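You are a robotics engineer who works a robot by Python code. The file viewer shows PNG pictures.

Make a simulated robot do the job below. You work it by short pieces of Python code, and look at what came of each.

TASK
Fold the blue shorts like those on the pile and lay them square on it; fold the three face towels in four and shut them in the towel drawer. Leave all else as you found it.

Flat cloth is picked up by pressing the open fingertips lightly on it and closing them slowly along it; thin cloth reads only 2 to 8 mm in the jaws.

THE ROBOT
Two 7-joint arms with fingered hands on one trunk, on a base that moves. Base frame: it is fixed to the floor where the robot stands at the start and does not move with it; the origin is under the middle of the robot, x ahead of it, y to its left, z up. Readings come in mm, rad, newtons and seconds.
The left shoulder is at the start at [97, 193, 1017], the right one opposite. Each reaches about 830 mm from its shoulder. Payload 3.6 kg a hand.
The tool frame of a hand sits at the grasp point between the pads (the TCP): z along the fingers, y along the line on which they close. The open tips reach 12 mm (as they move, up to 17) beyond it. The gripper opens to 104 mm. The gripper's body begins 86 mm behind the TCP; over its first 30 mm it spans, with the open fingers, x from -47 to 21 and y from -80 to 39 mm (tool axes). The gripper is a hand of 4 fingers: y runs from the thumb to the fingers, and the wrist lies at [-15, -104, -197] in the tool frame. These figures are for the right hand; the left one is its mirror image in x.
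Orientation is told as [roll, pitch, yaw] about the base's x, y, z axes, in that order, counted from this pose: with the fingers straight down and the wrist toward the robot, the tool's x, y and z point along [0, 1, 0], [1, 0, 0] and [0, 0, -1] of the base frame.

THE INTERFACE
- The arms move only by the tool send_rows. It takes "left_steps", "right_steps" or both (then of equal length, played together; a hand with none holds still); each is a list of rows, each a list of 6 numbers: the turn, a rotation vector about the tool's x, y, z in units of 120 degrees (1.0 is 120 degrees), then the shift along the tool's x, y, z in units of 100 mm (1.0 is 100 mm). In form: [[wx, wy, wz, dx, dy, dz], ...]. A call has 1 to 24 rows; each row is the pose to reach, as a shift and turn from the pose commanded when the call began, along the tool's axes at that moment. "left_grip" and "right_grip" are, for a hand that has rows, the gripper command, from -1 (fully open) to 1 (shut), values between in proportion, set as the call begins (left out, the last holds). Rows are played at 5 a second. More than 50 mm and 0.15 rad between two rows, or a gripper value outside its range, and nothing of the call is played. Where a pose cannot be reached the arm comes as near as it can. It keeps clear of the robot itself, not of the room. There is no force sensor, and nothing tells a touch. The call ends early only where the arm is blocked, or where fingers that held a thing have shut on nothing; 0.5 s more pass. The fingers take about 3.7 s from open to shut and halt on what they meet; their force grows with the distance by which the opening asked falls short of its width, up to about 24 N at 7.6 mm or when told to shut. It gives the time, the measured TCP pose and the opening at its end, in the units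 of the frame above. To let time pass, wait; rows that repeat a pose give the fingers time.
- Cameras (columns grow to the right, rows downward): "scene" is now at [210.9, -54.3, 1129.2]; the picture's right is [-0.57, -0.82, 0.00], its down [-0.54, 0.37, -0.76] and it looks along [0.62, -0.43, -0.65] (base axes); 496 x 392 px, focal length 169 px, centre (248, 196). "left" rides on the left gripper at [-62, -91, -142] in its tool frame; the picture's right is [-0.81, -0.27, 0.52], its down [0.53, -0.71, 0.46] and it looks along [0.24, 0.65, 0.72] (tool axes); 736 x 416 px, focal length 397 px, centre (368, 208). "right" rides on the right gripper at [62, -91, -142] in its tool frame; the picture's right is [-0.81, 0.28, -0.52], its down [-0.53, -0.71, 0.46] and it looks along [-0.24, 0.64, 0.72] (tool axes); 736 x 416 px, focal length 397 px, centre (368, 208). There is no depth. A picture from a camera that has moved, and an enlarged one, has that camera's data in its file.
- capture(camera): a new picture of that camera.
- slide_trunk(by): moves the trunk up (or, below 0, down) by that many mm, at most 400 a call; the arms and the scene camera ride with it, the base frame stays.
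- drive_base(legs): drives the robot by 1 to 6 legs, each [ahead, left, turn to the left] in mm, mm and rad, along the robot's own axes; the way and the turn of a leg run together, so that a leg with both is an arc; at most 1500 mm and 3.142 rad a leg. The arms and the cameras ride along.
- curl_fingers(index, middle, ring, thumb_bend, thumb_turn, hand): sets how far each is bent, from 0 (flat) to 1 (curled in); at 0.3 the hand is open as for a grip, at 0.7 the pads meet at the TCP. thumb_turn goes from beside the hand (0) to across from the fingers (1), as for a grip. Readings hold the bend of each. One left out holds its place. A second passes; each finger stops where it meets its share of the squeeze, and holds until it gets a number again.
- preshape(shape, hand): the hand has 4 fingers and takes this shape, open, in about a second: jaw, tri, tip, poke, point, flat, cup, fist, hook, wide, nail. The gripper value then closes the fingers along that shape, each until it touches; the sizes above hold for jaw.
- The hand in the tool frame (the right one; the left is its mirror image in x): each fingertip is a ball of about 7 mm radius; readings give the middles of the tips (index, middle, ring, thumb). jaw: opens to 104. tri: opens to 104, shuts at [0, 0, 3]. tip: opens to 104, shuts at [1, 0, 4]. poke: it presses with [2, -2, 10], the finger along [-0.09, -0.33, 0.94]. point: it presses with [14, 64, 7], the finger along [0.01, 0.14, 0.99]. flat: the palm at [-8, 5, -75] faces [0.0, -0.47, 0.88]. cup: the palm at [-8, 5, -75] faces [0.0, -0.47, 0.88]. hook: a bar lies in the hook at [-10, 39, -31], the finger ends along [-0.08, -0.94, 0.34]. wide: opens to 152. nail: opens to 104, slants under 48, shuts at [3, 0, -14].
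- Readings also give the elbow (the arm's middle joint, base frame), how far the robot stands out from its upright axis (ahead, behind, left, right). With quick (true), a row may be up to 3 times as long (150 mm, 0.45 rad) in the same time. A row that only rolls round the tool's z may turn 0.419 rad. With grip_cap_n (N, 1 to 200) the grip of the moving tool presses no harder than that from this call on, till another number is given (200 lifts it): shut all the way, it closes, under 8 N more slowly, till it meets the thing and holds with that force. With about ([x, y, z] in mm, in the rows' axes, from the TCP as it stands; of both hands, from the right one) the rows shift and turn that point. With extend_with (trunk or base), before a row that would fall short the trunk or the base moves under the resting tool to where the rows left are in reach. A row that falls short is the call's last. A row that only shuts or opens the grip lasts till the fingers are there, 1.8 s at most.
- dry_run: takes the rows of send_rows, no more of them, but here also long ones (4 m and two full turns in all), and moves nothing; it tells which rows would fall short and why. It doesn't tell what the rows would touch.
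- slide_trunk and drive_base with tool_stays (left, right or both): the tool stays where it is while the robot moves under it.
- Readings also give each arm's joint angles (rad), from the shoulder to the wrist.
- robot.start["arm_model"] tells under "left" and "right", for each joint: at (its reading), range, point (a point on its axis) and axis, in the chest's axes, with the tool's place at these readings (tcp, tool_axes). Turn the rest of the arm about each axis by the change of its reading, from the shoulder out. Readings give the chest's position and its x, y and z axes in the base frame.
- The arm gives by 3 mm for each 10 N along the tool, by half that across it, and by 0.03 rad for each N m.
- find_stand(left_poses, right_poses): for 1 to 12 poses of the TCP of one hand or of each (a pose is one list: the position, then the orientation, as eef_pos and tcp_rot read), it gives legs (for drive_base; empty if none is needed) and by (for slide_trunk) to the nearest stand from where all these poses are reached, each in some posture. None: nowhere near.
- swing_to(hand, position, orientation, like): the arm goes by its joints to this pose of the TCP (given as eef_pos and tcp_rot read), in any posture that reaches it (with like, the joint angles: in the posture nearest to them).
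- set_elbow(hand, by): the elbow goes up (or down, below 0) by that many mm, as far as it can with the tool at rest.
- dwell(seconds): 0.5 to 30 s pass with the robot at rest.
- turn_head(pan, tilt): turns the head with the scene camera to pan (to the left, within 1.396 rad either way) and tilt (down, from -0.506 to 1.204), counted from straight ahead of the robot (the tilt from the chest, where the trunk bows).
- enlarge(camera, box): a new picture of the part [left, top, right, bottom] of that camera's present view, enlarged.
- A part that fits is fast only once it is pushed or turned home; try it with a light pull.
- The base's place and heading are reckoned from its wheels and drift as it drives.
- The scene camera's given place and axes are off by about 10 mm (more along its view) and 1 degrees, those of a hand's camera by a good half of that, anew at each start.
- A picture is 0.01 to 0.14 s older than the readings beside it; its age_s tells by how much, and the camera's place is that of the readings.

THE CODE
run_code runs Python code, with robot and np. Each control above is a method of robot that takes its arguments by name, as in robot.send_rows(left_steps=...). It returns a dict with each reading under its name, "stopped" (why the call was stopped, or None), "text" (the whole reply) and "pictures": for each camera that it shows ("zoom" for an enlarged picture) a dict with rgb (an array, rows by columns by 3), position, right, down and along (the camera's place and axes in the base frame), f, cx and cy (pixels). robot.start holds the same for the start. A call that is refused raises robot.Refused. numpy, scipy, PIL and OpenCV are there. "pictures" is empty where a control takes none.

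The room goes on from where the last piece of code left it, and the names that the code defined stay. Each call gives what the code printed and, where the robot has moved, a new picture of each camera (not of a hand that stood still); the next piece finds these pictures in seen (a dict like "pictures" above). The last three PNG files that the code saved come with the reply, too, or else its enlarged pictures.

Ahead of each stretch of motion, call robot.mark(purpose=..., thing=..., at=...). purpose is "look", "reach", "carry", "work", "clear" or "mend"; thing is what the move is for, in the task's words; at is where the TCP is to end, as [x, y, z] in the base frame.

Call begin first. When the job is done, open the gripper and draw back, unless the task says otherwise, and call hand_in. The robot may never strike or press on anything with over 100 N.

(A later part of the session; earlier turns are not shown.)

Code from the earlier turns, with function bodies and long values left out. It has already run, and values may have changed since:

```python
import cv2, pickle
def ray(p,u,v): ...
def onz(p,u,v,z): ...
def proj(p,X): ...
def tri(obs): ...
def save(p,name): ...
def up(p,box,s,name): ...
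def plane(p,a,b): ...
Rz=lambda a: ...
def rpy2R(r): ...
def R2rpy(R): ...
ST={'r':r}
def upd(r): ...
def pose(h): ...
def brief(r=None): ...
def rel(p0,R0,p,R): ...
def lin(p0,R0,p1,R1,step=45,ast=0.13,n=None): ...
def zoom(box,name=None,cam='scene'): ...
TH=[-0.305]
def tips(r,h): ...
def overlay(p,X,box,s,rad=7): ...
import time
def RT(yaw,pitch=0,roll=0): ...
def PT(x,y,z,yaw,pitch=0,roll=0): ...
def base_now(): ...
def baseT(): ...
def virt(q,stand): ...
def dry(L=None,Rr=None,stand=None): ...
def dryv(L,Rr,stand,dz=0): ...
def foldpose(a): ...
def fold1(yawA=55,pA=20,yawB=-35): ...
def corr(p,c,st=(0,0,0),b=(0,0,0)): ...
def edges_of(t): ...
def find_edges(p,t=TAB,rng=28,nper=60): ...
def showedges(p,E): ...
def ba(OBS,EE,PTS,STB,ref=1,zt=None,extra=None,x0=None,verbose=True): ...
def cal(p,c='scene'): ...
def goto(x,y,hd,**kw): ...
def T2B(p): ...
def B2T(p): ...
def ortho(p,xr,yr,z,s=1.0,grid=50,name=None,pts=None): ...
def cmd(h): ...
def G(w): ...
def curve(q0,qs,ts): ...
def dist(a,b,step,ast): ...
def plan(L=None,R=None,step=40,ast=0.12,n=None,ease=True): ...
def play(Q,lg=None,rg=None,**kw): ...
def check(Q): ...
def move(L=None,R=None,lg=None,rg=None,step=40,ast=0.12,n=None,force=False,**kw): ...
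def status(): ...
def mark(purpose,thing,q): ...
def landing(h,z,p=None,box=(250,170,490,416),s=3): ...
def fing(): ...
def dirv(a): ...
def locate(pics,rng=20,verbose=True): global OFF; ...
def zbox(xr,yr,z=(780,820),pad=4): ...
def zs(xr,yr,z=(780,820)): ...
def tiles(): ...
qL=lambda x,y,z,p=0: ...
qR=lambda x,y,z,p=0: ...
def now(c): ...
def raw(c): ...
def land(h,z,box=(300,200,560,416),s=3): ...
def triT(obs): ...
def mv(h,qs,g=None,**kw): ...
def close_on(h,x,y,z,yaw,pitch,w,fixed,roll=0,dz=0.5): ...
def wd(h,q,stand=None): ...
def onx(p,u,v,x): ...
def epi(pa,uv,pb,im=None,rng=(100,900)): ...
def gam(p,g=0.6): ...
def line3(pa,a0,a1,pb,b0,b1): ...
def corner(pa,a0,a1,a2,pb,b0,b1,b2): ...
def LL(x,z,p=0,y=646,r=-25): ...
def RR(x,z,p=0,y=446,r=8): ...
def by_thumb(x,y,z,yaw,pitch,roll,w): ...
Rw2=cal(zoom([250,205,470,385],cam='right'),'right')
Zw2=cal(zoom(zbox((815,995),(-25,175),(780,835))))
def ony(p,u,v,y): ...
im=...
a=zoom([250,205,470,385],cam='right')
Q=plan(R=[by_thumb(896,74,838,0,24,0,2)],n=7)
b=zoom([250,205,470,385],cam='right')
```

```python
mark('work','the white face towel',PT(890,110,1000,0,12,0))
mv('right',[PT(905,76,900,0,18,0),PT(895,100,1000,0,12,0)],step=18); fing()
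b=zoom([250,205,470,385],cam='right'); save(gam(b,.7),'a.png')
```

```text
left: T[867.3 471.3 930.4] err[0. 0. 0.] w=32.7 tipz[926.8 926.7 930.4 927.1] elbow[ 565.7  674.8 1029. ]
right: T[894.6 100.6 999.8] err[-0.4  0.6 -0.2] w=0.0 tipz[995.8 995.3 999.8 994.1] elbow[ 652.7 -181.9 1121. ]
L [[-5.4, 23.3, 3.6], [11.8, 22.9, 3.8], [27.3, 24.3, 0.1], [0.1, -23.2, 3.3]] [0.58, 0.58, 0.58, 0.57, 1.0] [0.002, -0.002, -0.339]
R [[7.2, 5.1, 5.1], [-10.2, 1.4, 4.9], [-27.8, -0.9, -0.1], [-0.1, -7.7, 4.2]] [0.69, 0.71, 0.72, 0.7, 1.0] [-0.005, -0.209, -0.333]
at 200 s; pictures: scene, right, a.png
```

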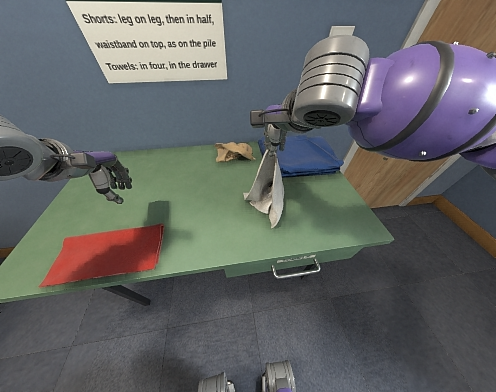

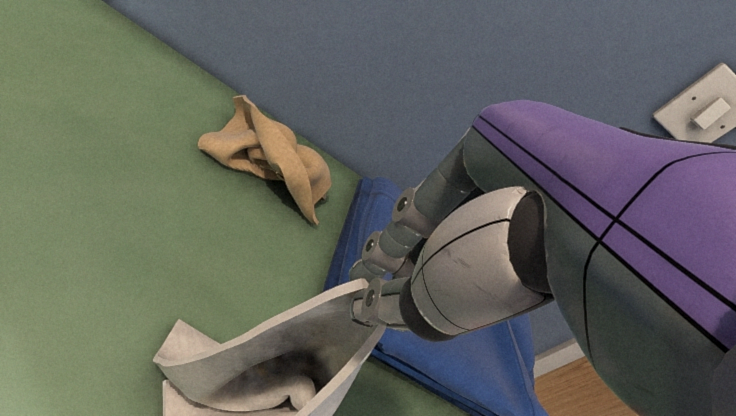

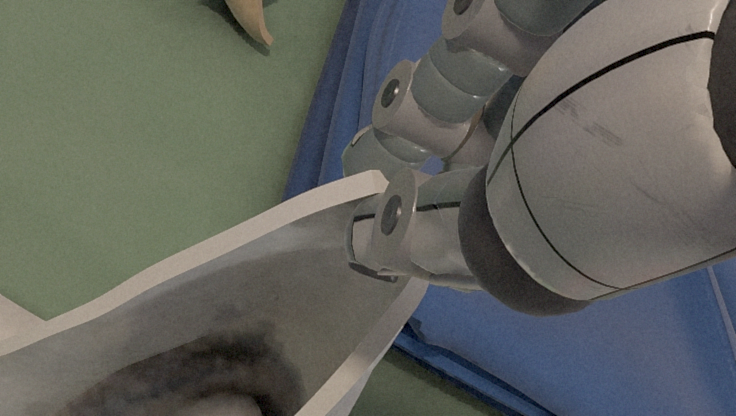

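```python
mark('work','the white face towel',PT(870,170,1195,0,8,0))
move(L=[PT(862,430,965,0,0,-38),PT(855,380,1000,0,0,-75)],R=[PT(882,135,1100,0,10,0),PT(870,170,1195,0,8,0)],lg=G(36),step=20,ast=0.13); fing()
time.sleep(1.5)
```

```text
left: T[ 855.3  380.  1000.4] err[0.3 0.  0.4] w=36.0 tipz[1005.8  988.5  973.8  999.6] elbow[487.9 672.9 966. ]
right: T[ 870.1  170.5 1194.9] err[ 0.1  0.5 -0.1] w=0.0 tipz[1190.6 1190.2 1194.8 1189.6] elbow[ 683.9  -98.8 1246. ]
L [[-6.7, 25.2, 4.1], [11.1, 24.7, 4.5], [27.4, 24.3, 0.4], [0.1, -26.6, 2.9]] [0.56, 0.56, 0.56, 0.56, 1.0] [-1.311, 0.0, -0.337]
R [[7.2, 5.1, 5.1], [-10.2, 1.4, 4.9], [-27.8, -0.9, -0.1], [-0.1, -7.7, 4.2]] [0.69, 0.71, 0.72, 0.7, 1.0] [0.002, -0.145, -0.337]
at 203 s; pictures: scene, right, left
```

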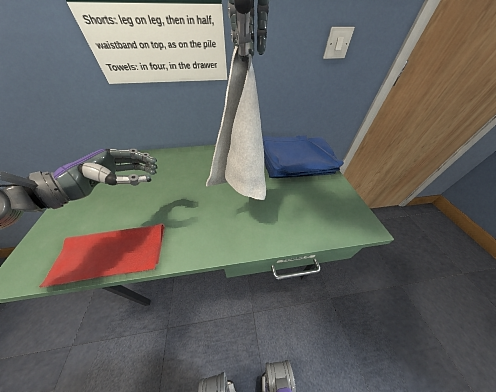

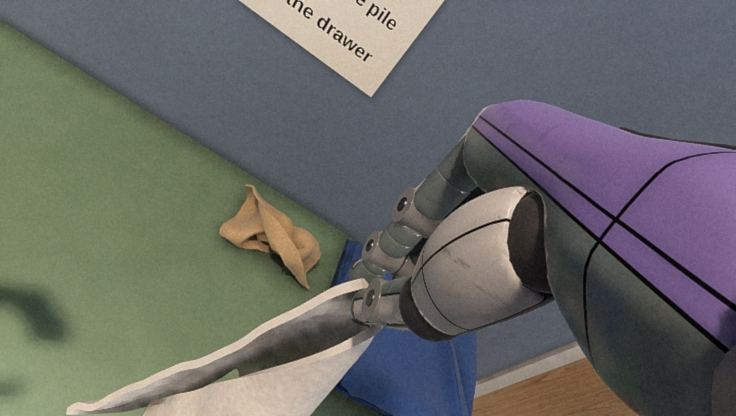

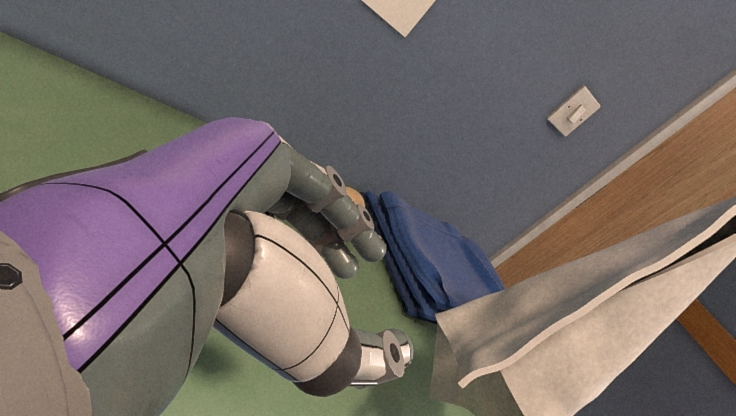

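```python
Lr=now('left'); Zh=cal(zoom([170,30,330,250])); save(Zh,'a.png'); save(Lr,'b.png')
```

```text
at 205 s; pictures: a.png, b.png
```

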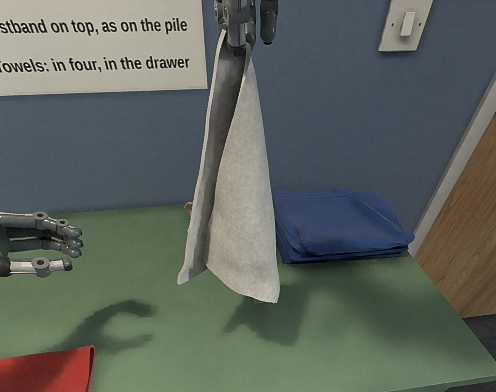

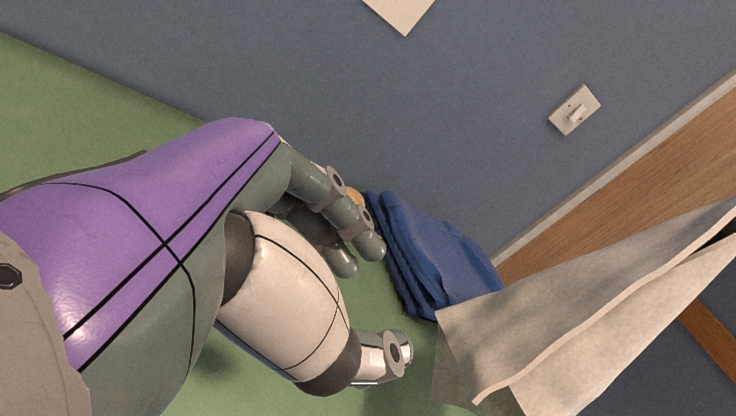

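```python
Lr=now('left'); Rr=now('right'); Zh=cal(zoom([190,110,290,210])); save(np.hstack([Zh['rgb'],Lr['rgb'][24:,380:],Rr['rgb'][24:,:420]]),'a.png')
```

```text
at 207 s; pictures: a.png
```

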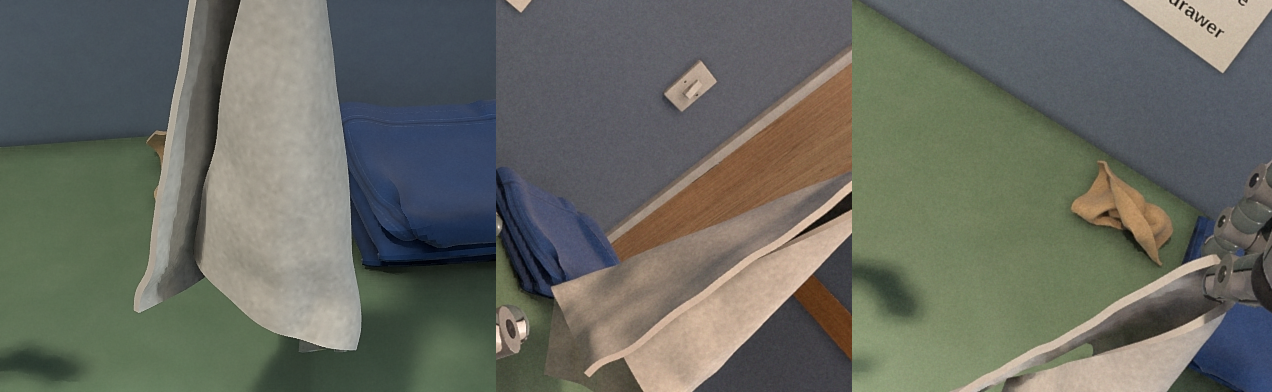

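```python
c,e1,e2,n=corner(Lr,(472,398),(540,350),(450,345),Zh,(137,309),(157,220),(200,276))
Mz=Rz(np.radians(-55)); cp=Mz@(c-[870,170,0])+[870,170,0]; print(cp,Mz@e1,Mz@e2)
q=PT(cp[0],cp[1]+60,cp[2]+15,5,0,-85)
mark('reach','the white face towel',q)
move(L=[q],R=[PT(870,170,1195,-55,8,0)],ast=0.07)
upd(robot.dwell(seconds=2.0))
Lr=now('left'); Zh=cal(zoom([170,110,290,220])); save(Zh,'a.png'); save(Lr,'b.png')
```

```text
c [828.53 253.48 952.46] [2.0, 2.0] e1 [ 0.15 -0.32  0.94] 0.92 e2 [ 0.73 -0.6  -0.34] 0.93 angle 91 n [0.67 0.73 0.14]
[914.6 251.9 952.5] [-0.2 -0.3  0.9] [-0.1 -0.9 -0.3]
left: T[914.5 312.5 967.1] err[-0.1  0.7 -0.4] w=36.0 tipz[973.4 955.6 939.8 966.7] elbow[531.1 607.5 910. ]
right: T[ 870.2  170.8 1195.4] err[0.2 0.8 0.4] w=0.0 tipz[1191.1 1190.4 1195.4 1190.5] elbow[ 657.7   11.7 1338. ]
at 213 s; pictures: scene, right, left, a.png, b.png
```

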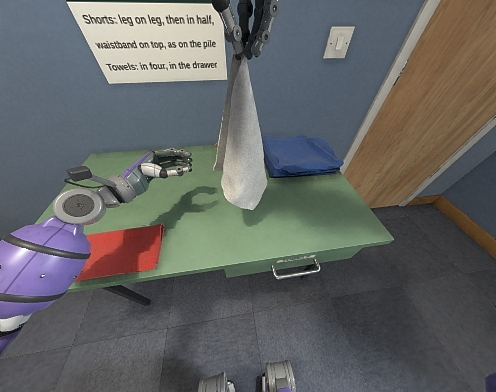

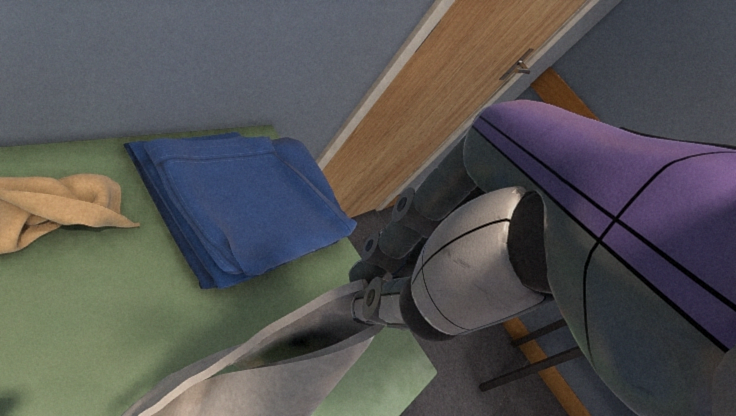

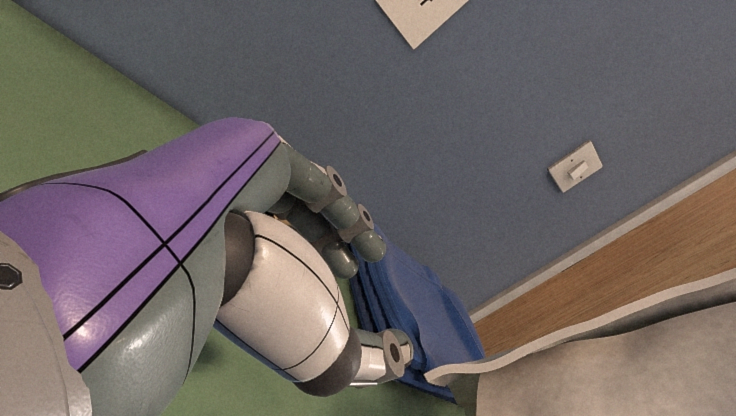

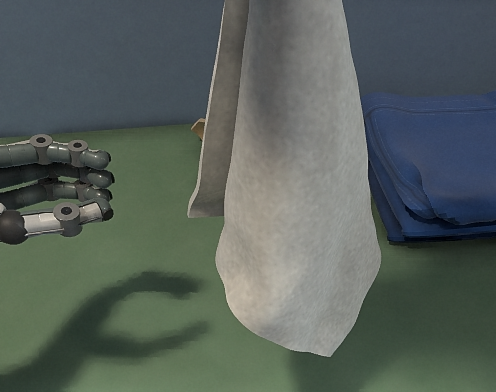

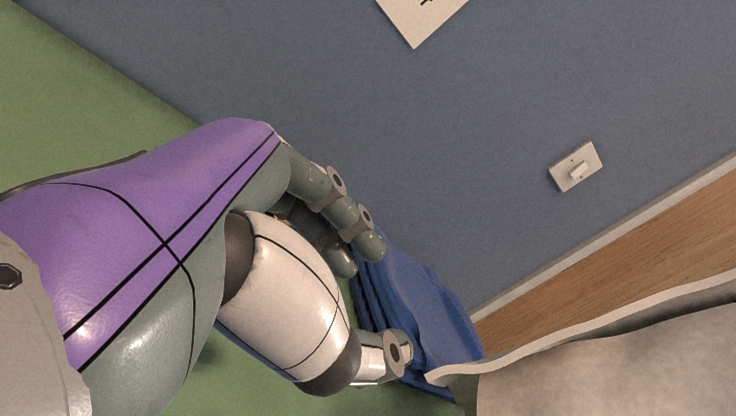

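```python
c,e1,e2,n=corner(Lr,(425,376),(520,352),(462,392),Zh,(189,216),(207,130),(224,215))
print(triT([(Lr,477,395),(Zh,216,262)]),triT([(Lr,479,373),(Zh,224,215)]))
print('pinch',c+20*e1+18*e2)
im=None
for uv in ((216,262),(224,215),(228,160),(225,295)): im=epi(Zh,uv,Lr,im)
save(im,'a.png')
```

```text
c [896.54 248.82 950.07] [1.9, 1.9] e1 [-0.15 -0.28  0.95] 0.88 e2 [ 0.16 -0.96 -0.21] 0.12 angle 88 n [0.97 0.12 0.18]
(array([869.5, 231.5, 952.7]), [20.5, 20.5]) (array([889.7, 223.1, 963.4]), [9.5, 9.5])
pinch [896.6 226.  965.3]
at 213 s; pictures: a.png
```

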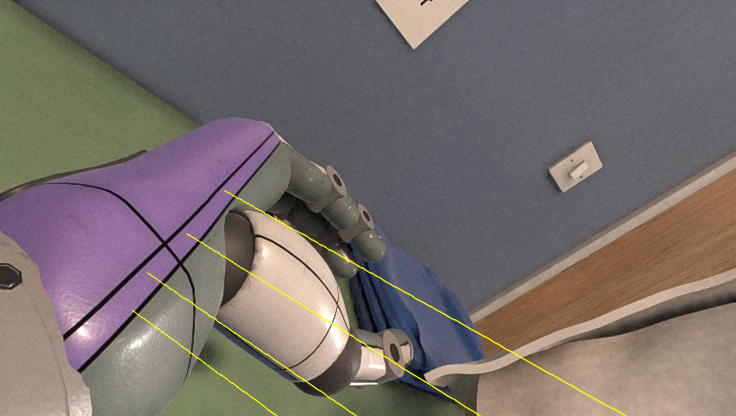

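```python
q=PT(897,230,968,5,0,-80)
mark('reach','the white face towel',q)
mv('left',[PT(897,270,970,5,0,-82),q],g=G(26),step=16)
Lr=now('left'); Zh=cal(zoom([180,130,270,210])); save(np.hstack([Zh['rgb'],Lr['rgb'][24:,200:700]]),'a.png')
```

```text
left: T[897.  229.3 968.5] err[-0.  -0.7  0.5] w=26.4 tipz[974.1 957.4 941.9 968.2] elbow[549.7 569.5 891. ]
right: T[ 869.9  170.5 1195.1] err[-0.1  0.5  0.1] w=0.0 tipz[1190.8 1190.1 1195.1 1190.2] elbow[ 657.7   11.7 1338. ]
at 215 s; pictures: scene, left, a.png
```

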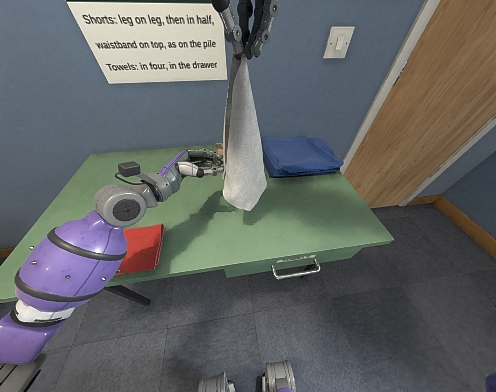

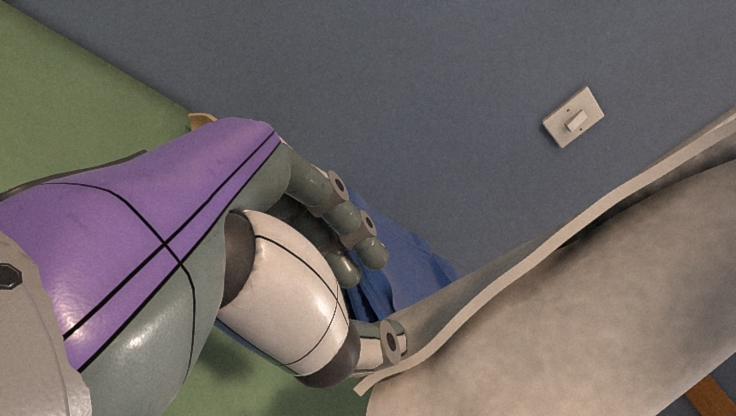

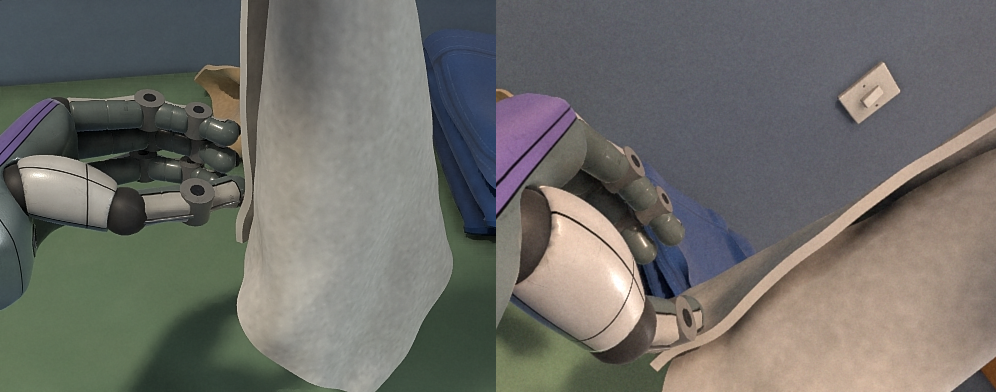

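```python
print(triT([(Lr,357,390),(Zh,238,240)]), B2T(tips(ST['r'],'left')))
im=overlay(Zh,tips(ST['r'],'left'),(0,0,496,392),1); im2=overlay(Lr,tips(ST['r'],'left'),(0,0,736,416),1)
save(np.hstack([im,im2[24:,200:700]]),'a.png'); save(now('right'),'b.png')
```

```text
(array([862.5, 225.8, 948.2]), [1.7, 1.7]) [[916.8 226.5 974.1]
 [916.6 229.  957.4]
 [918.5 236.4 941.9]
 [877.  224.4 968.2]]
at 216 s; pictures: a.png, b.png
```

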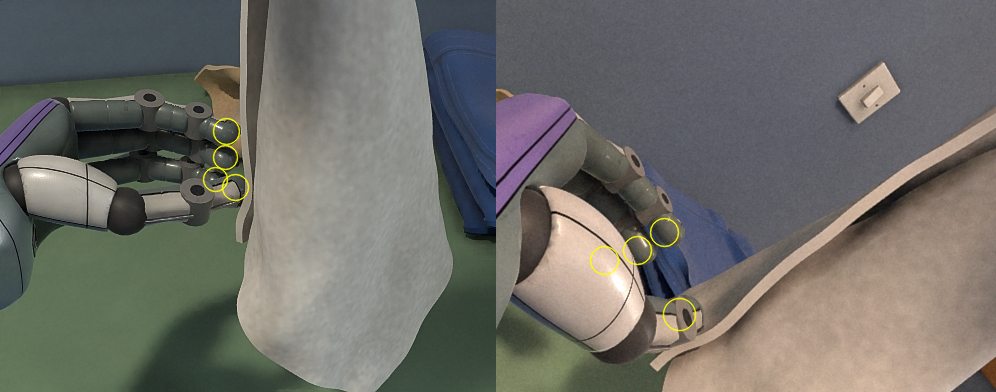

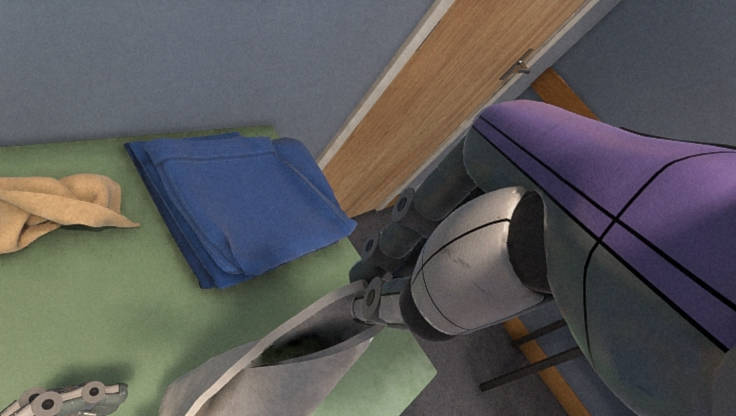

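```python
q=PT(888,285,968,5,0,-82)
mark('mend','the white face towel',q)
mv('left',[q],g=G(44),step=20)
upd(robot.dwell(seconds=2.0))
Lr=now('left'); Zh=cal(zoom([180,130,270,210])); save(np.hstack([Zh['rgb'],Lr['rgb'][24:,200:700]]),'a.png')
```

```text
left: T[887.9 285.6 968.1] err[-0.1  0.6  0.1] w=44.1 tipz[973.6 957.  942.2 967.5] elbow[524.9 619.1 917. ]
right: T[ 870.2  170.  1194.4] err[ 0.2 -0.  -0.6] w=0.0 tipz[1189.8 1189.4 1194.4 1189.5] elbow[ 658.1   10.8 1337. ]
at 220 s; pictures: scene, left, a.png
```

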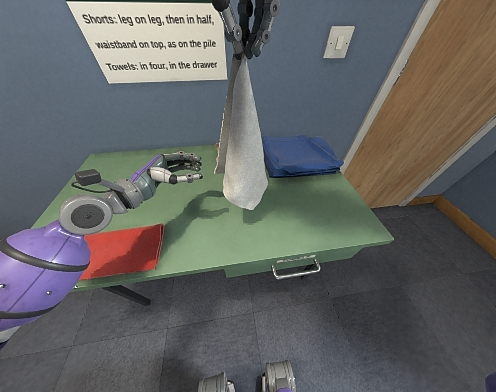

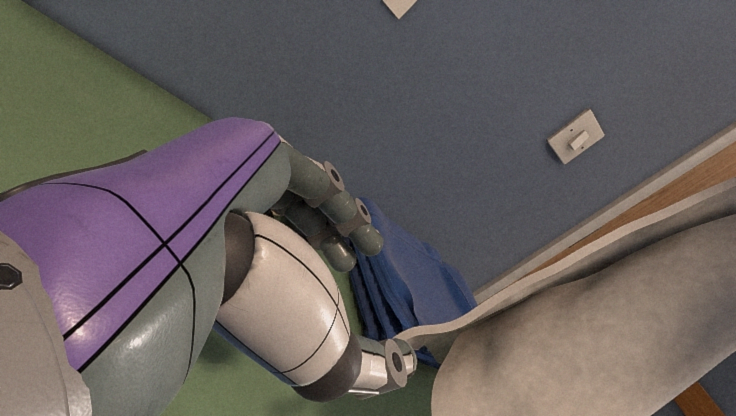

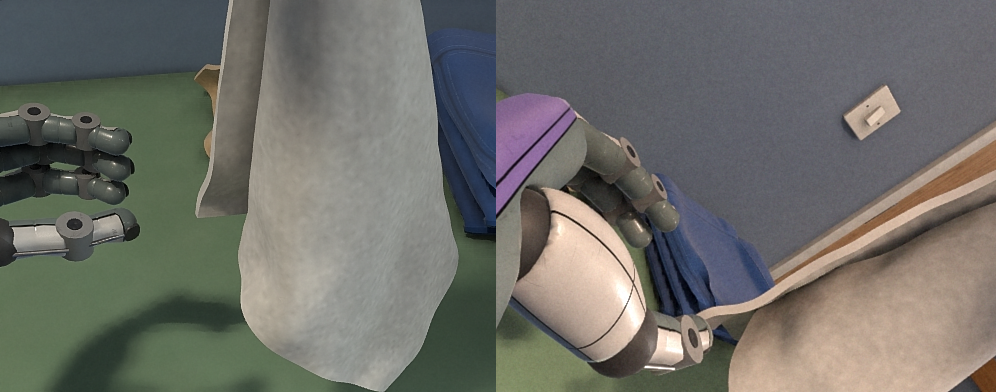

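```python
im=None
for uv in ((197,215),(203,192),(209,170),(212,140),(216,110)): im=epi(Zh,uv,Lr,im)
save(cv2.resize(im[260:400,350:560],None,fx=4,fy=4,interpolation=cv2.INTER_CUBIC),'a.png')
for z in (945,950,955): print(B2T(onz(Zh,197,215,z)))
```

```text
[885.6 246.8 945. ]
[879.7 246.2 950. ]
[873.7 245.6 955. ]
at 220 s; pictures: a.png
```

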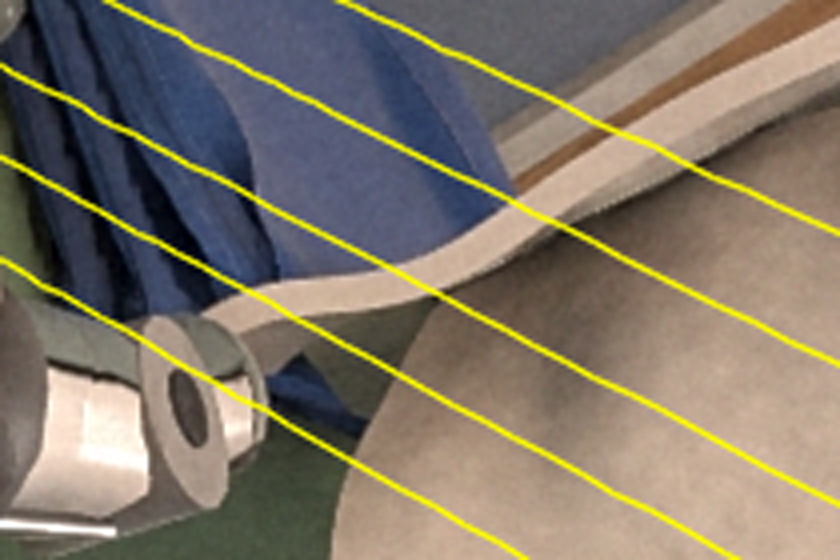

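```python
for a,b in (((392.5,347.5),(197,215)),((418.7,336.3),(203,192)),((452.5,330),(209,170)),((486,313.7),(212,140)),((515,298),(216,110))): print(triT([(Lr,*a),(Zh,*b)]))
for x in (850,860,870,880): print(onx(Zh,247,210,x),onx(Lr,452,342,x))
```

```text
(array([881.3, 246.3, 949.1]), [0.4, 0.4])
(array([881.5, 241.3, 963.2]), [0.1, 0.1])
(array([877.3, 236.2, 979.6]), [0.0, 0.0])
(array([877. , 232.5, 997.4]), [0.2, 0.2])
(array([ 878. ,  228.7, 1012.6]), [0.1, 0.1])
[850.  219.7 975.1] [850.  282.1 997.6]
[860.  219.9 966.7] [860.  261.5 988.3]
[870.  220.1 958.3] [870.  240.9 979. ]
[880.  220.3 950. ] [880.  220.3 969.7]
at 220 s; pictures: none, as the robot has not moved
```

```python
q=PT(880,229,967,3,0,-80)
mark('reach','the white face towel',q)
mv('left',[PT(880,262,968,3,0,-81),q],g=G(38),step=14)
Lr=now('left'); Zh=cal(zoom([180,130,270,210])); save(np.hstack([Zh['rgb'],Lr['rgb'][24:,200:700]]),'a.png')
```

```text
left: T[879.9 229.2 967.6] err[-0.1  0.2  0.6] w=38.5 tipz[973.7 956.7 941.3 966.3] elbow[543.1 582.  896. ]
right: T[ 870.2  170.2 1194.9] err[ 0.2  0.2 -0.1] w=0.0 tipz[1190.3 1189.9 1194.9 1190. ] elbow[ 658.1   10.8 1337. ]
at 222 s; pictures: scene, left, a.png
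```

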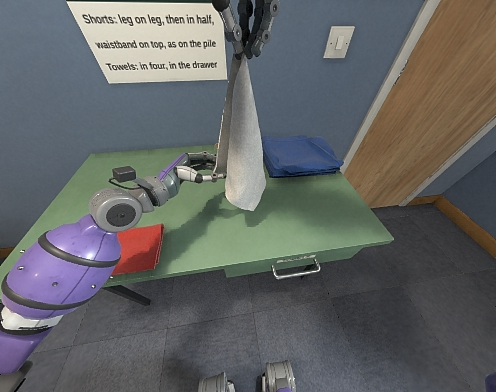

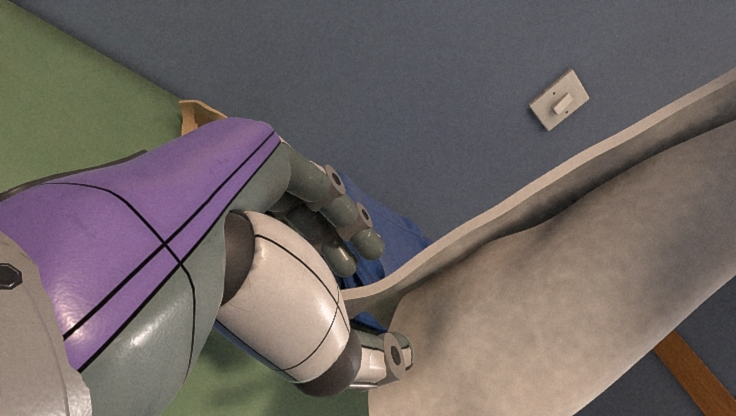

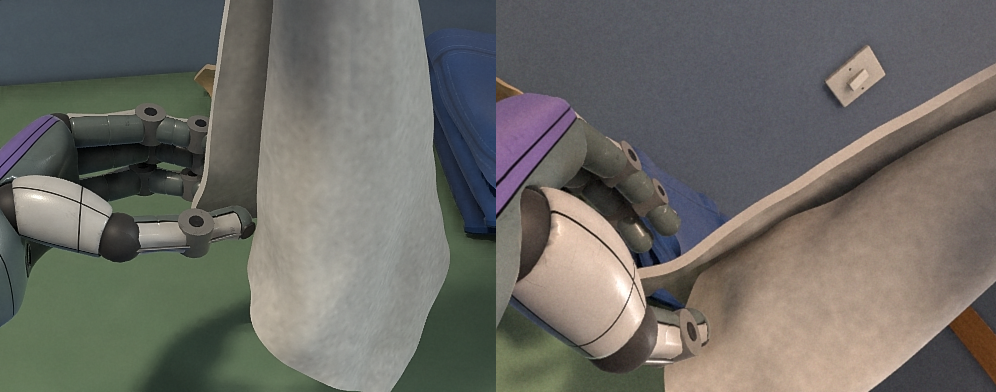

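```python
mark('work','the white face towel',PT(820,345,1110,0,0,-25))
mv('left',[PT(880,229,967,3,0,-80)],g=1,n=8,grip_cap_n=12); fing()
move(L=[PT(855,300,1030,2,0,-55),PT(830,342,1110,0,0,-22)],R=[PT(852,135,1160,-28,5,12),PT(830,113,1115,0,0,28)],step=25,ast=0.12); fing()
Zh=cal(zoom([120,40,340,260])); save(Zh,'a.png')
```

```text
left: T[879.7 229.3 967.4] err[-0.3  0.3  0.4] w=0.0 tipz[971.2 956.7 939.2 965.3] elbow[543.1 582.  896. ]
right: T[ 870.1  170.1 1194.9] err[ 0.1  0.1 -0.1] w=0.0 tipz[1190.3 1189.9 1194.9 1190. ] elbow[ 658.1   10.8 1337. ]
L [[-4.7, 5.9, 4.7], [10.1, 2.1, 4.3], [28.6, -0.9, 0.3], [1.3, -10.1, 4.2]] [0.69, 0.71, 0.72, 0.7, 1.0] [-1.396, -0.004, -0.286]
R [[5.9, 4.5, 5.3], [-11.5, -0.2, 5.0], [-27.8, -0.9, -0.1], [-0.5, -6.8, 4.0]] [0.7, 0.71, 0.72, 0.7, 1.0] [-0.002, -0.143, -1.3]
left: T[ 829.9  342.4 1110.5] err[-0.1  0.4  0.5] w=0.0 tipz[1108.6 1102.7 1099.5 1106.4] elbow[ 647.4  629.3 1092. ]
right: T[ 829.8  113.4 1115.4] err[-0.2  0.4  0.4] w=0.0 tipz[1113.9 1105.  1102.5 1111.7] elbow[ 585.8 -229.8 1194. ]
L [[-4.8, 4.1, 4.0], [10.1, 2.1, 4.3], [28.6, -0.9, 0.3], [1.0, -10.9, 4.0]] [0.7, 0.71, 0.72, 0.7, 1.0] [-0.386, 0.0, -0.34]
R [[5.7, 5.5, 4.7], [-11.4, 0.9, 5.7], [-27.8, -0.9, -0.1], [-0.5, -6.8, 4.0]] [0.7, 0.71, 0.72, 0.7, 1.0] [0.487, 0.003, -0.34]
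at 228 s; pictures: scene, right, left, a.png
```

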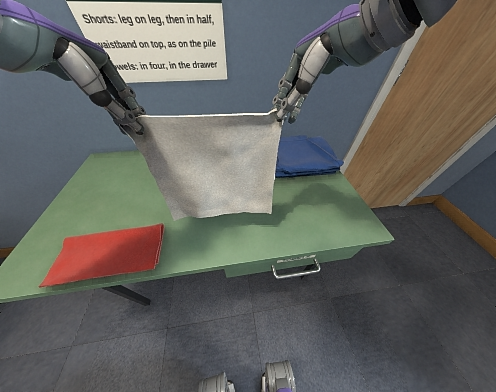

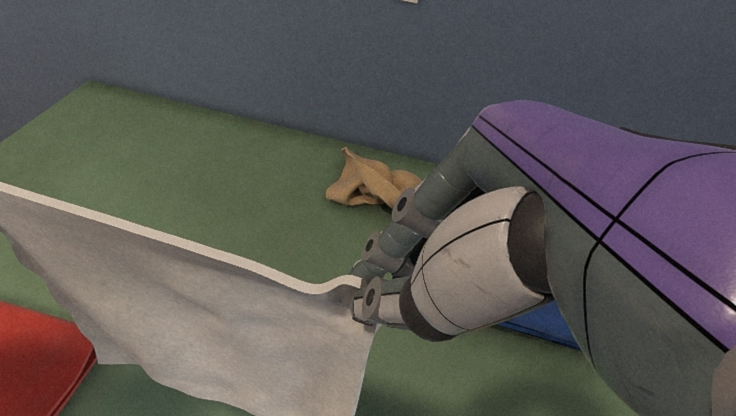

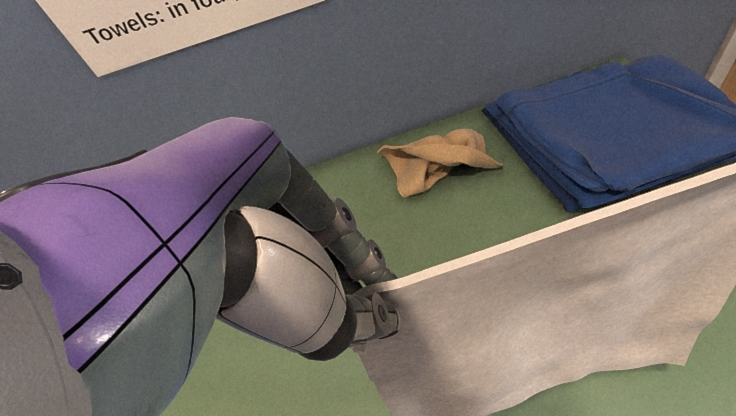

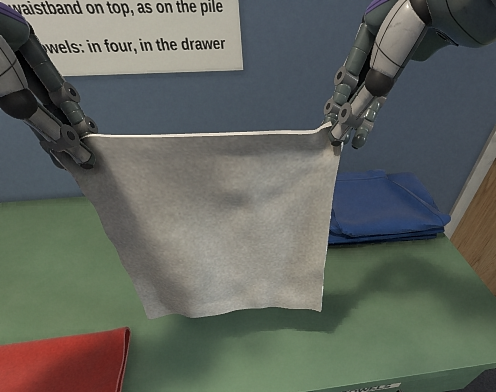

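```python
Lr,Rr=now('left'),now('right')
for n,uv in dict(bl=(149,318),br=(321,310),bm=(240,310),tl=(60,150),tr=(338,125),tm=(200,135),sl=(72,175),sr=(339,160)).items(): print(n,onx(Zh,*uv,830))
print(triT([(Lr,686,365),(Zh,321,310)]),triT([(Rr,97,363),(Zh,149,318)]))
```

```text
bl [830.  369.  849.4]
br [830.   97.  815.1]
bm [830.  231.7 842.3]
tl [ 830.   364.8 1108.6]
tr [ 830.   113.6 1116.5]
tm [ 830.   242.6 1114.6]
sl [ 830.   366.3 1084.9]
sr [ 830.   107.2 1081.5]
(array([792. , 111.6, 871.9]), [1.4, 1.4]) (array([806.9, 356.9, 881. ]), [0.8, 0.8])
at 230 s; pictures: none, as the robot has not moved
```

```python
mark('work','the white face towel',PT(900,342,905,0,0,-22))
goto(305,228,0); S15=tiles(); locate(S15); status()
LL=lambda x,z,p=0,y=342,r=-22:PT(x,y,z,0,p,r)
RR=lambda x,z,p=0,y=113,r=28:PT(x,y,z+3,0,p,r)
W=[(725,1050,-5),(718,998,-5),(770,975,-5),(845,932,-3),(900,905,0)]
move(L=[LL(*w) for w in W],R=[RR(*w) for w in W],step=20)
Zh=cal(zoom([150,120,330,280])); save(Zh,'a.png')
ortho(Zh,(690,950),(60,400),784,2.4,grid=20,name='b.png')
```

```text
drive None (array([307.3, 223.1]), np.float64(-0.2280585511709897))
locate [-0.1  0.3  0. ] {'back': 10, 'right': 29, 'left': 53, 'front': 79} med 0.76
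locate [ 0. -0.  0.] {'back': 1, 'right': 29, 'left': 54, 'front': 78} med 0.73
left: T[ 791.7  342.9 1110.8] err[0. 0. 0.] w=0.0 tipz[1108.9 1103.  1099.7 1106.7] elbow[ 610.   630.2 1092. ]
right: T[ 791.3  113.9 1115.8] err[0. 0. 0.] w=0.0 tipz[1114.3 1105.4 1102.9 1112.1] elbow[ 548.1 -227.9 1194. ]
left: T[900.5 341.7 903.8] err[ 0.5 -0.3 -1.2] w=0.0 tipz[901.9 896.  892.8 899.8] elbow[589.1 611.2 995. ]
right: T[900.3 113.  907. ] err[ 0.3 -0.  -1. ] w=0.0 tipz[905.5 896.6 894.1 903.2] elbow[ 596.9 -198.  1113. ]
at 236 s; pictures: scene, right, left, a.png, b.png
```

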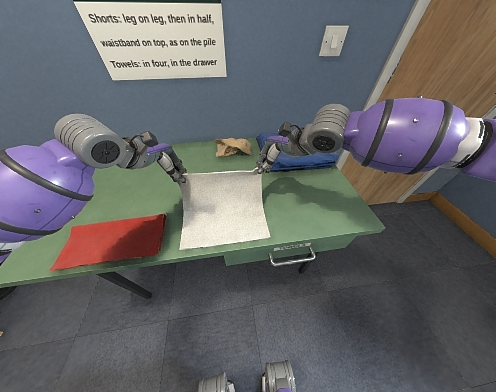

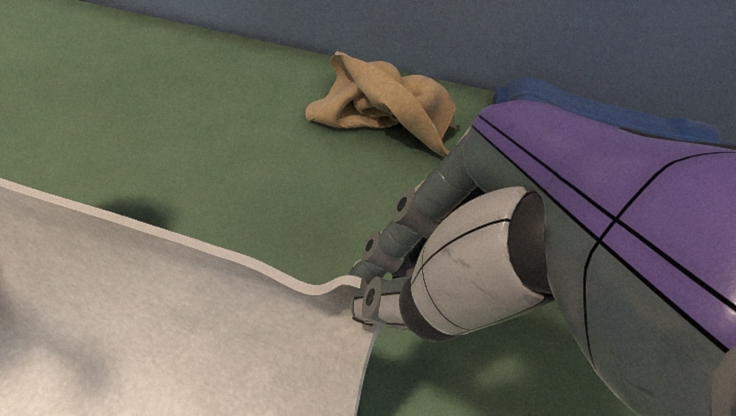

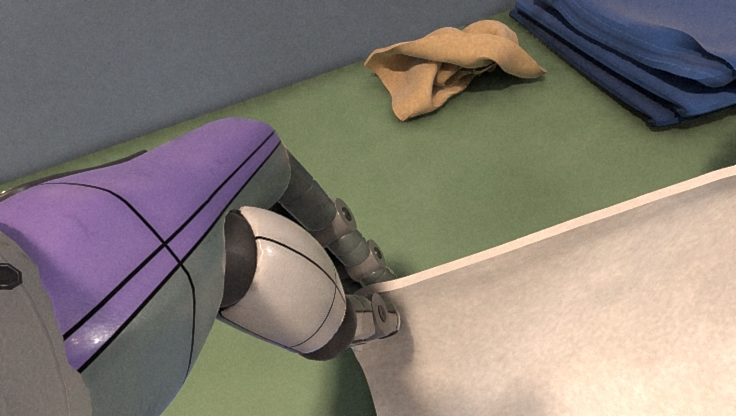

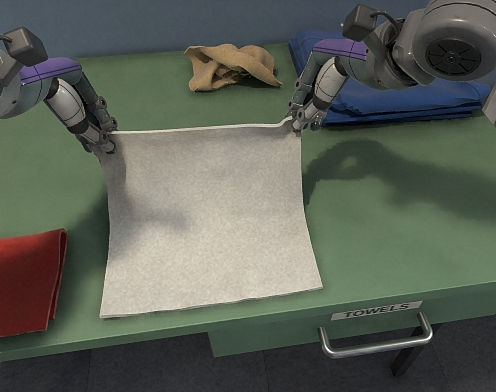

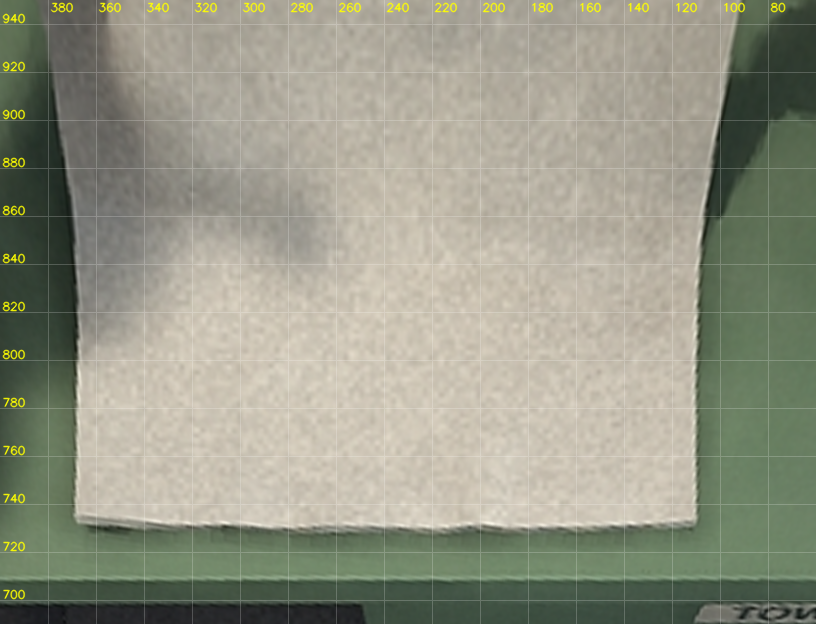

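```python
mark('work','the white face towel',PT(751,343,809,0,35,-18))
move(L=[PT(862,343,890,0,10,-21),PT(800,344,852,0,25,-20),PT(752,344,810,0,35,-18)],R=[PT(862,114,892,0,10,26),PT(799,115,853,0,25,23),PT(750,116,810,0,35,20)],step=18,ast=0.08)
a=now('left'); b=now('right'); save(np.hstack([a['rgb'],b['rgb']]),'c.png')
mark('clear','the white face towel',PT(830,480,930,0,0,0))
move(L=[PT(747,345,816,0,35,-18)],R=[PT(745,115,816,0,35,20)],lg=G(32),rg=G(32),n=6)
move(L=[PT(728,359,817,0,30,-16),PT(748,400,852,0,12,-8),PT(830,480,930,0,0,0)],R=[PT(726,101,817,0,30,17),PT(748,60,852,0,12,8),PT(830,-30,930,0,0,0)],step=30)
Zh=cal(zoom([165,175,295,275])); save(Zh,'a.png')
ortho(Zh,(690,920),(60,400),788,2.4,grid=20,name='b.png')
```

```text
left: T[752.3 343.7 809.8] err[ 0.3 -0.3 -0.2] w=0.0 tipz[810.1 805.2 801.8 801.8] elbow[389.5 651.3 923. ]
right: T[750.5 115.8 810.2] err[ 0.5 -0.2  0.2] w=0.0 tipz[811.4 803.1 801.9 803.1] elbow[ 498.8 -229.4 1001. ]
left: T[747.8 344.7 815.2] err[ 0.8 -0.3 -0.8] w=31.6 tipz[826.3 822.2 821.  798.6] elbow[387.6 653.8 926. ]
right: T[745.7 114.8 815.5] err[ 0.7 -0.2 -0.5] w=32.2 tipz[828.4 823.1 822.6 799.2] elbow[ 496.6 -232.2 1003. ]
left: T[831.  479.7 929.6] err[ 1.  -0.3 -0.4] w=31.6 tipz[925.6 924.9 928.5 925.9] elbow[ 525.4  674.7 1023. ]
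right: T[830.5 -30.2 929.5] err[ 0.5 -0.2 -0.5] w=32.2 tipz[926.  926.  930.2 926.4] elbow[ 521.9 -249.8 1116. ]
at 243 s; pictures: scene, right, left, c.png, a.png, b.png
```

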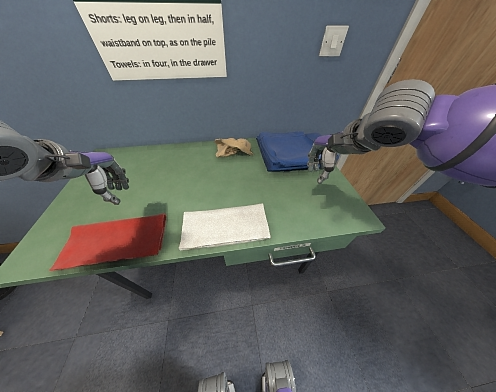

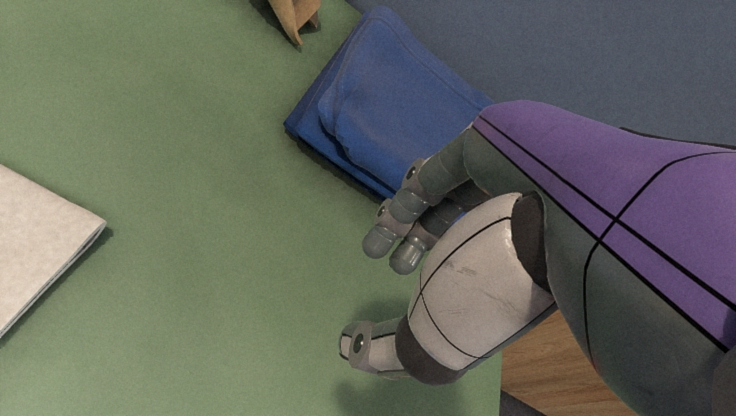

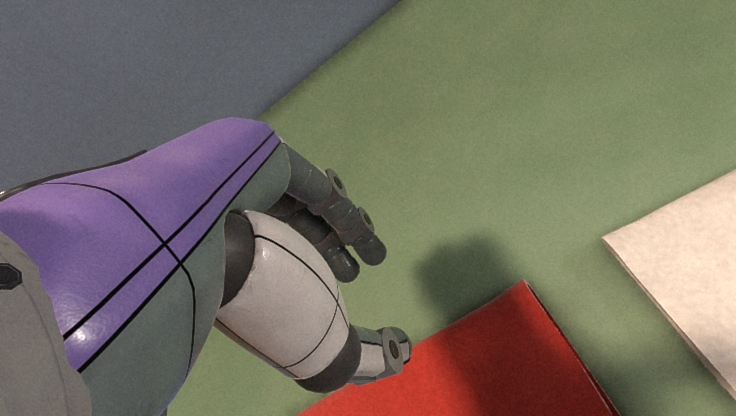

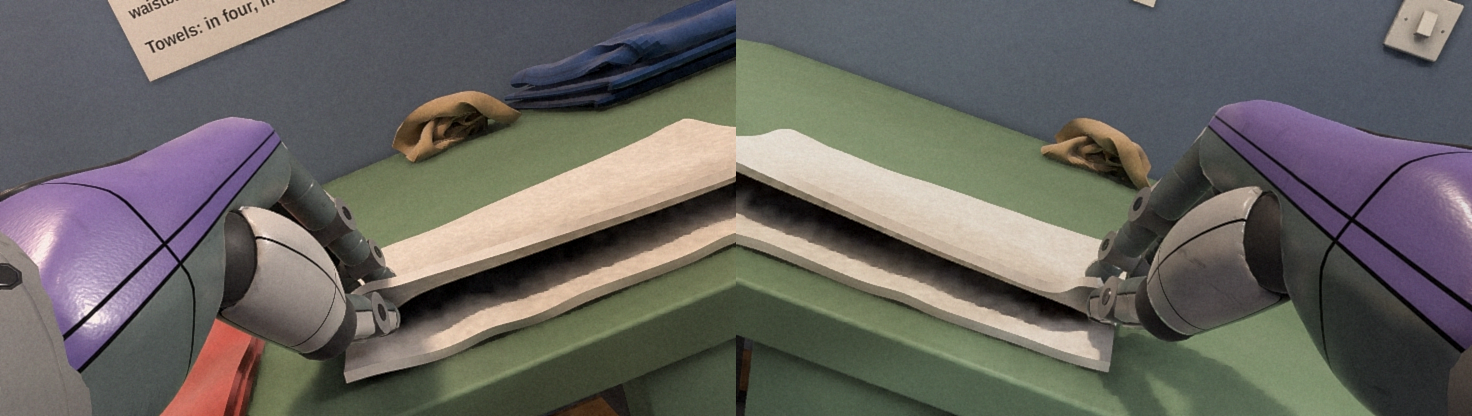

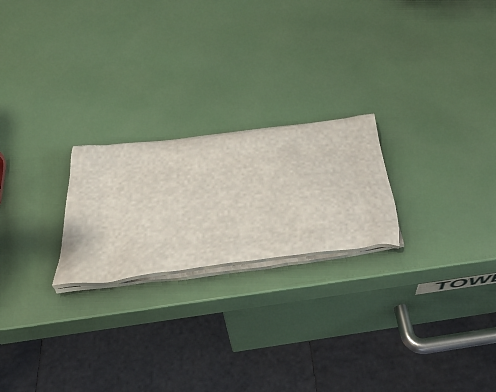

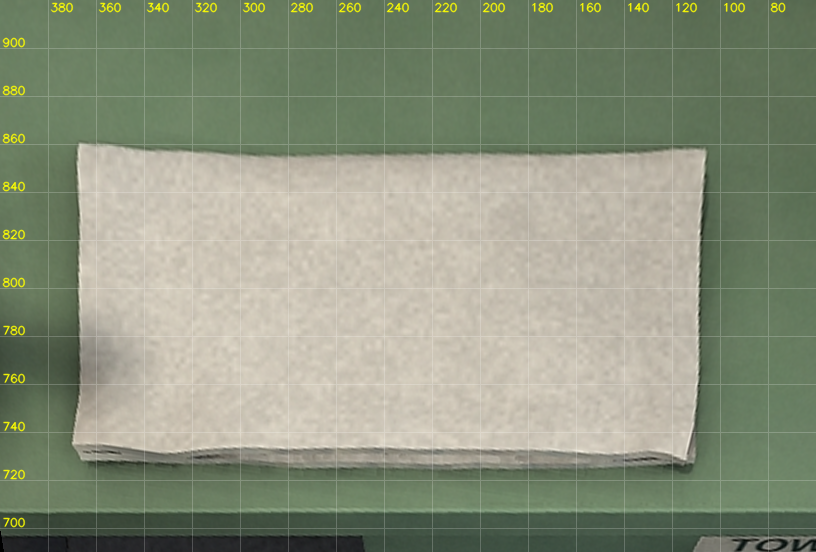

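```python
mark('reach','the tan face towel',PT(1150,100,860,0))
goto(490,150,0); S16=tiles(); locate(S16); status()
Zt=cal(zoom(zbox((1120,1290),(70,270),(780,840)))); save(gam(Zt,.8),'a.png')
```

```text
drive None (array([483.7, 153. ]), np.float64(0.40592186750732284))
locate [ 4.  -1.6  0. ] {'back': 40, 'right': 29, 'left': 22, 'front': 61} med 0.96
locate [ 0.7 -0.  -0.1] {'back': 17, 'right': 29, 'left': 22, 'front': 61} med 0.97
left: T[1013.8  411.   929.2] err[0. 0. 0.] w=31.6 tipz[925.2 924.5 928.1 925.5] elbow[ 706.6  605.9 1023. ]
right: T[1013.8  -98.9  929. ] err[0. 0. 0.] w=32.2 tipz[925.5 925.5 929.7 925.9] elbow[ 704.7 -318.9 1116. ]
at 245 s; pictures: scene, right, left, a.png
```

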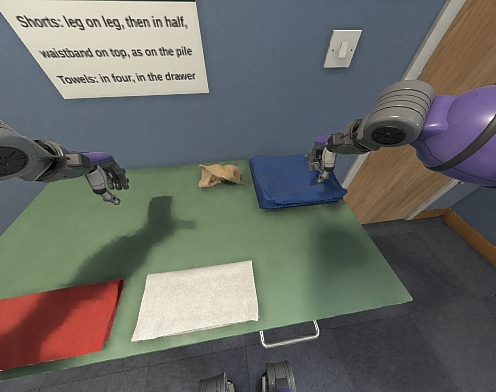

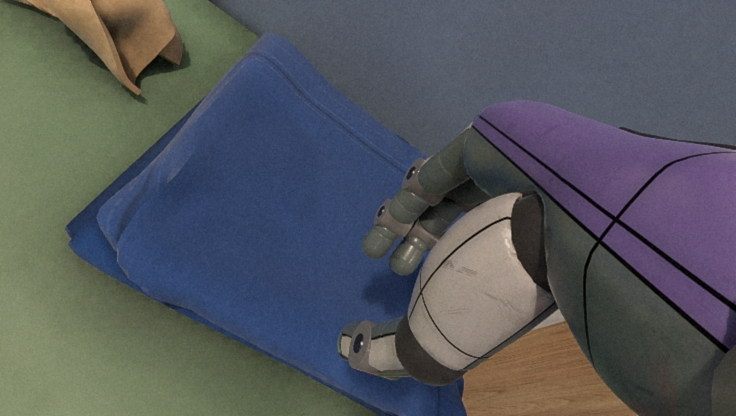

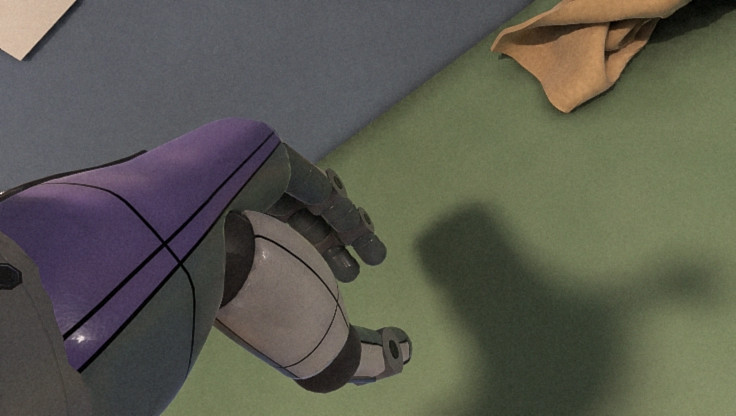

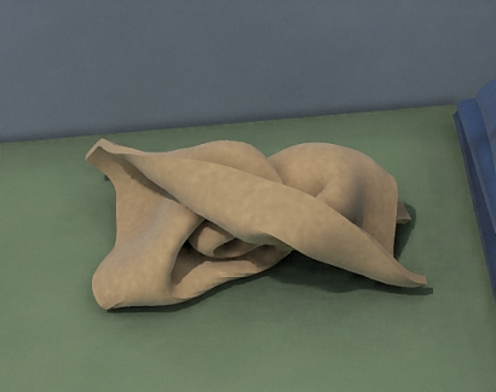

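```python
Rt=cal(zoom([30,0,210,115],cam='right'),'right'); Rr=now('right'); Lr=now('left')
print(triT([(Rr,140,93),(Zt,426,280)]),triT([(Lr,492,49),(Zt,87,155)]),triT([(Lr,566,111),(Zt,103,308)]),triT([(Rr,177,64),(Zt,410,219)]))
im=None
for uv in ((426,280),(396,260),(385,283),(340,268),(297,250),(360,228),(395,185)): im=epi(Zt,uv,Rt,im)
save(im,'a.png'); ortho(Zt,(1100,1300),(60,280),800,3.5,grid=20,name='b.png')
```

```text
(array([1141.3,   87.1,  792.7]), [0.5, 0.5]) (array([1254.9,  260.9,  803.1]), [0.6, 0.6]) (array([1152.9,  252.1,  785. ]), [0.6, 0.6]) (array([1195.3,   88.4,  787.4]), [0.3, 0.3])
at 245 s; pictures: a.png, b.png
```

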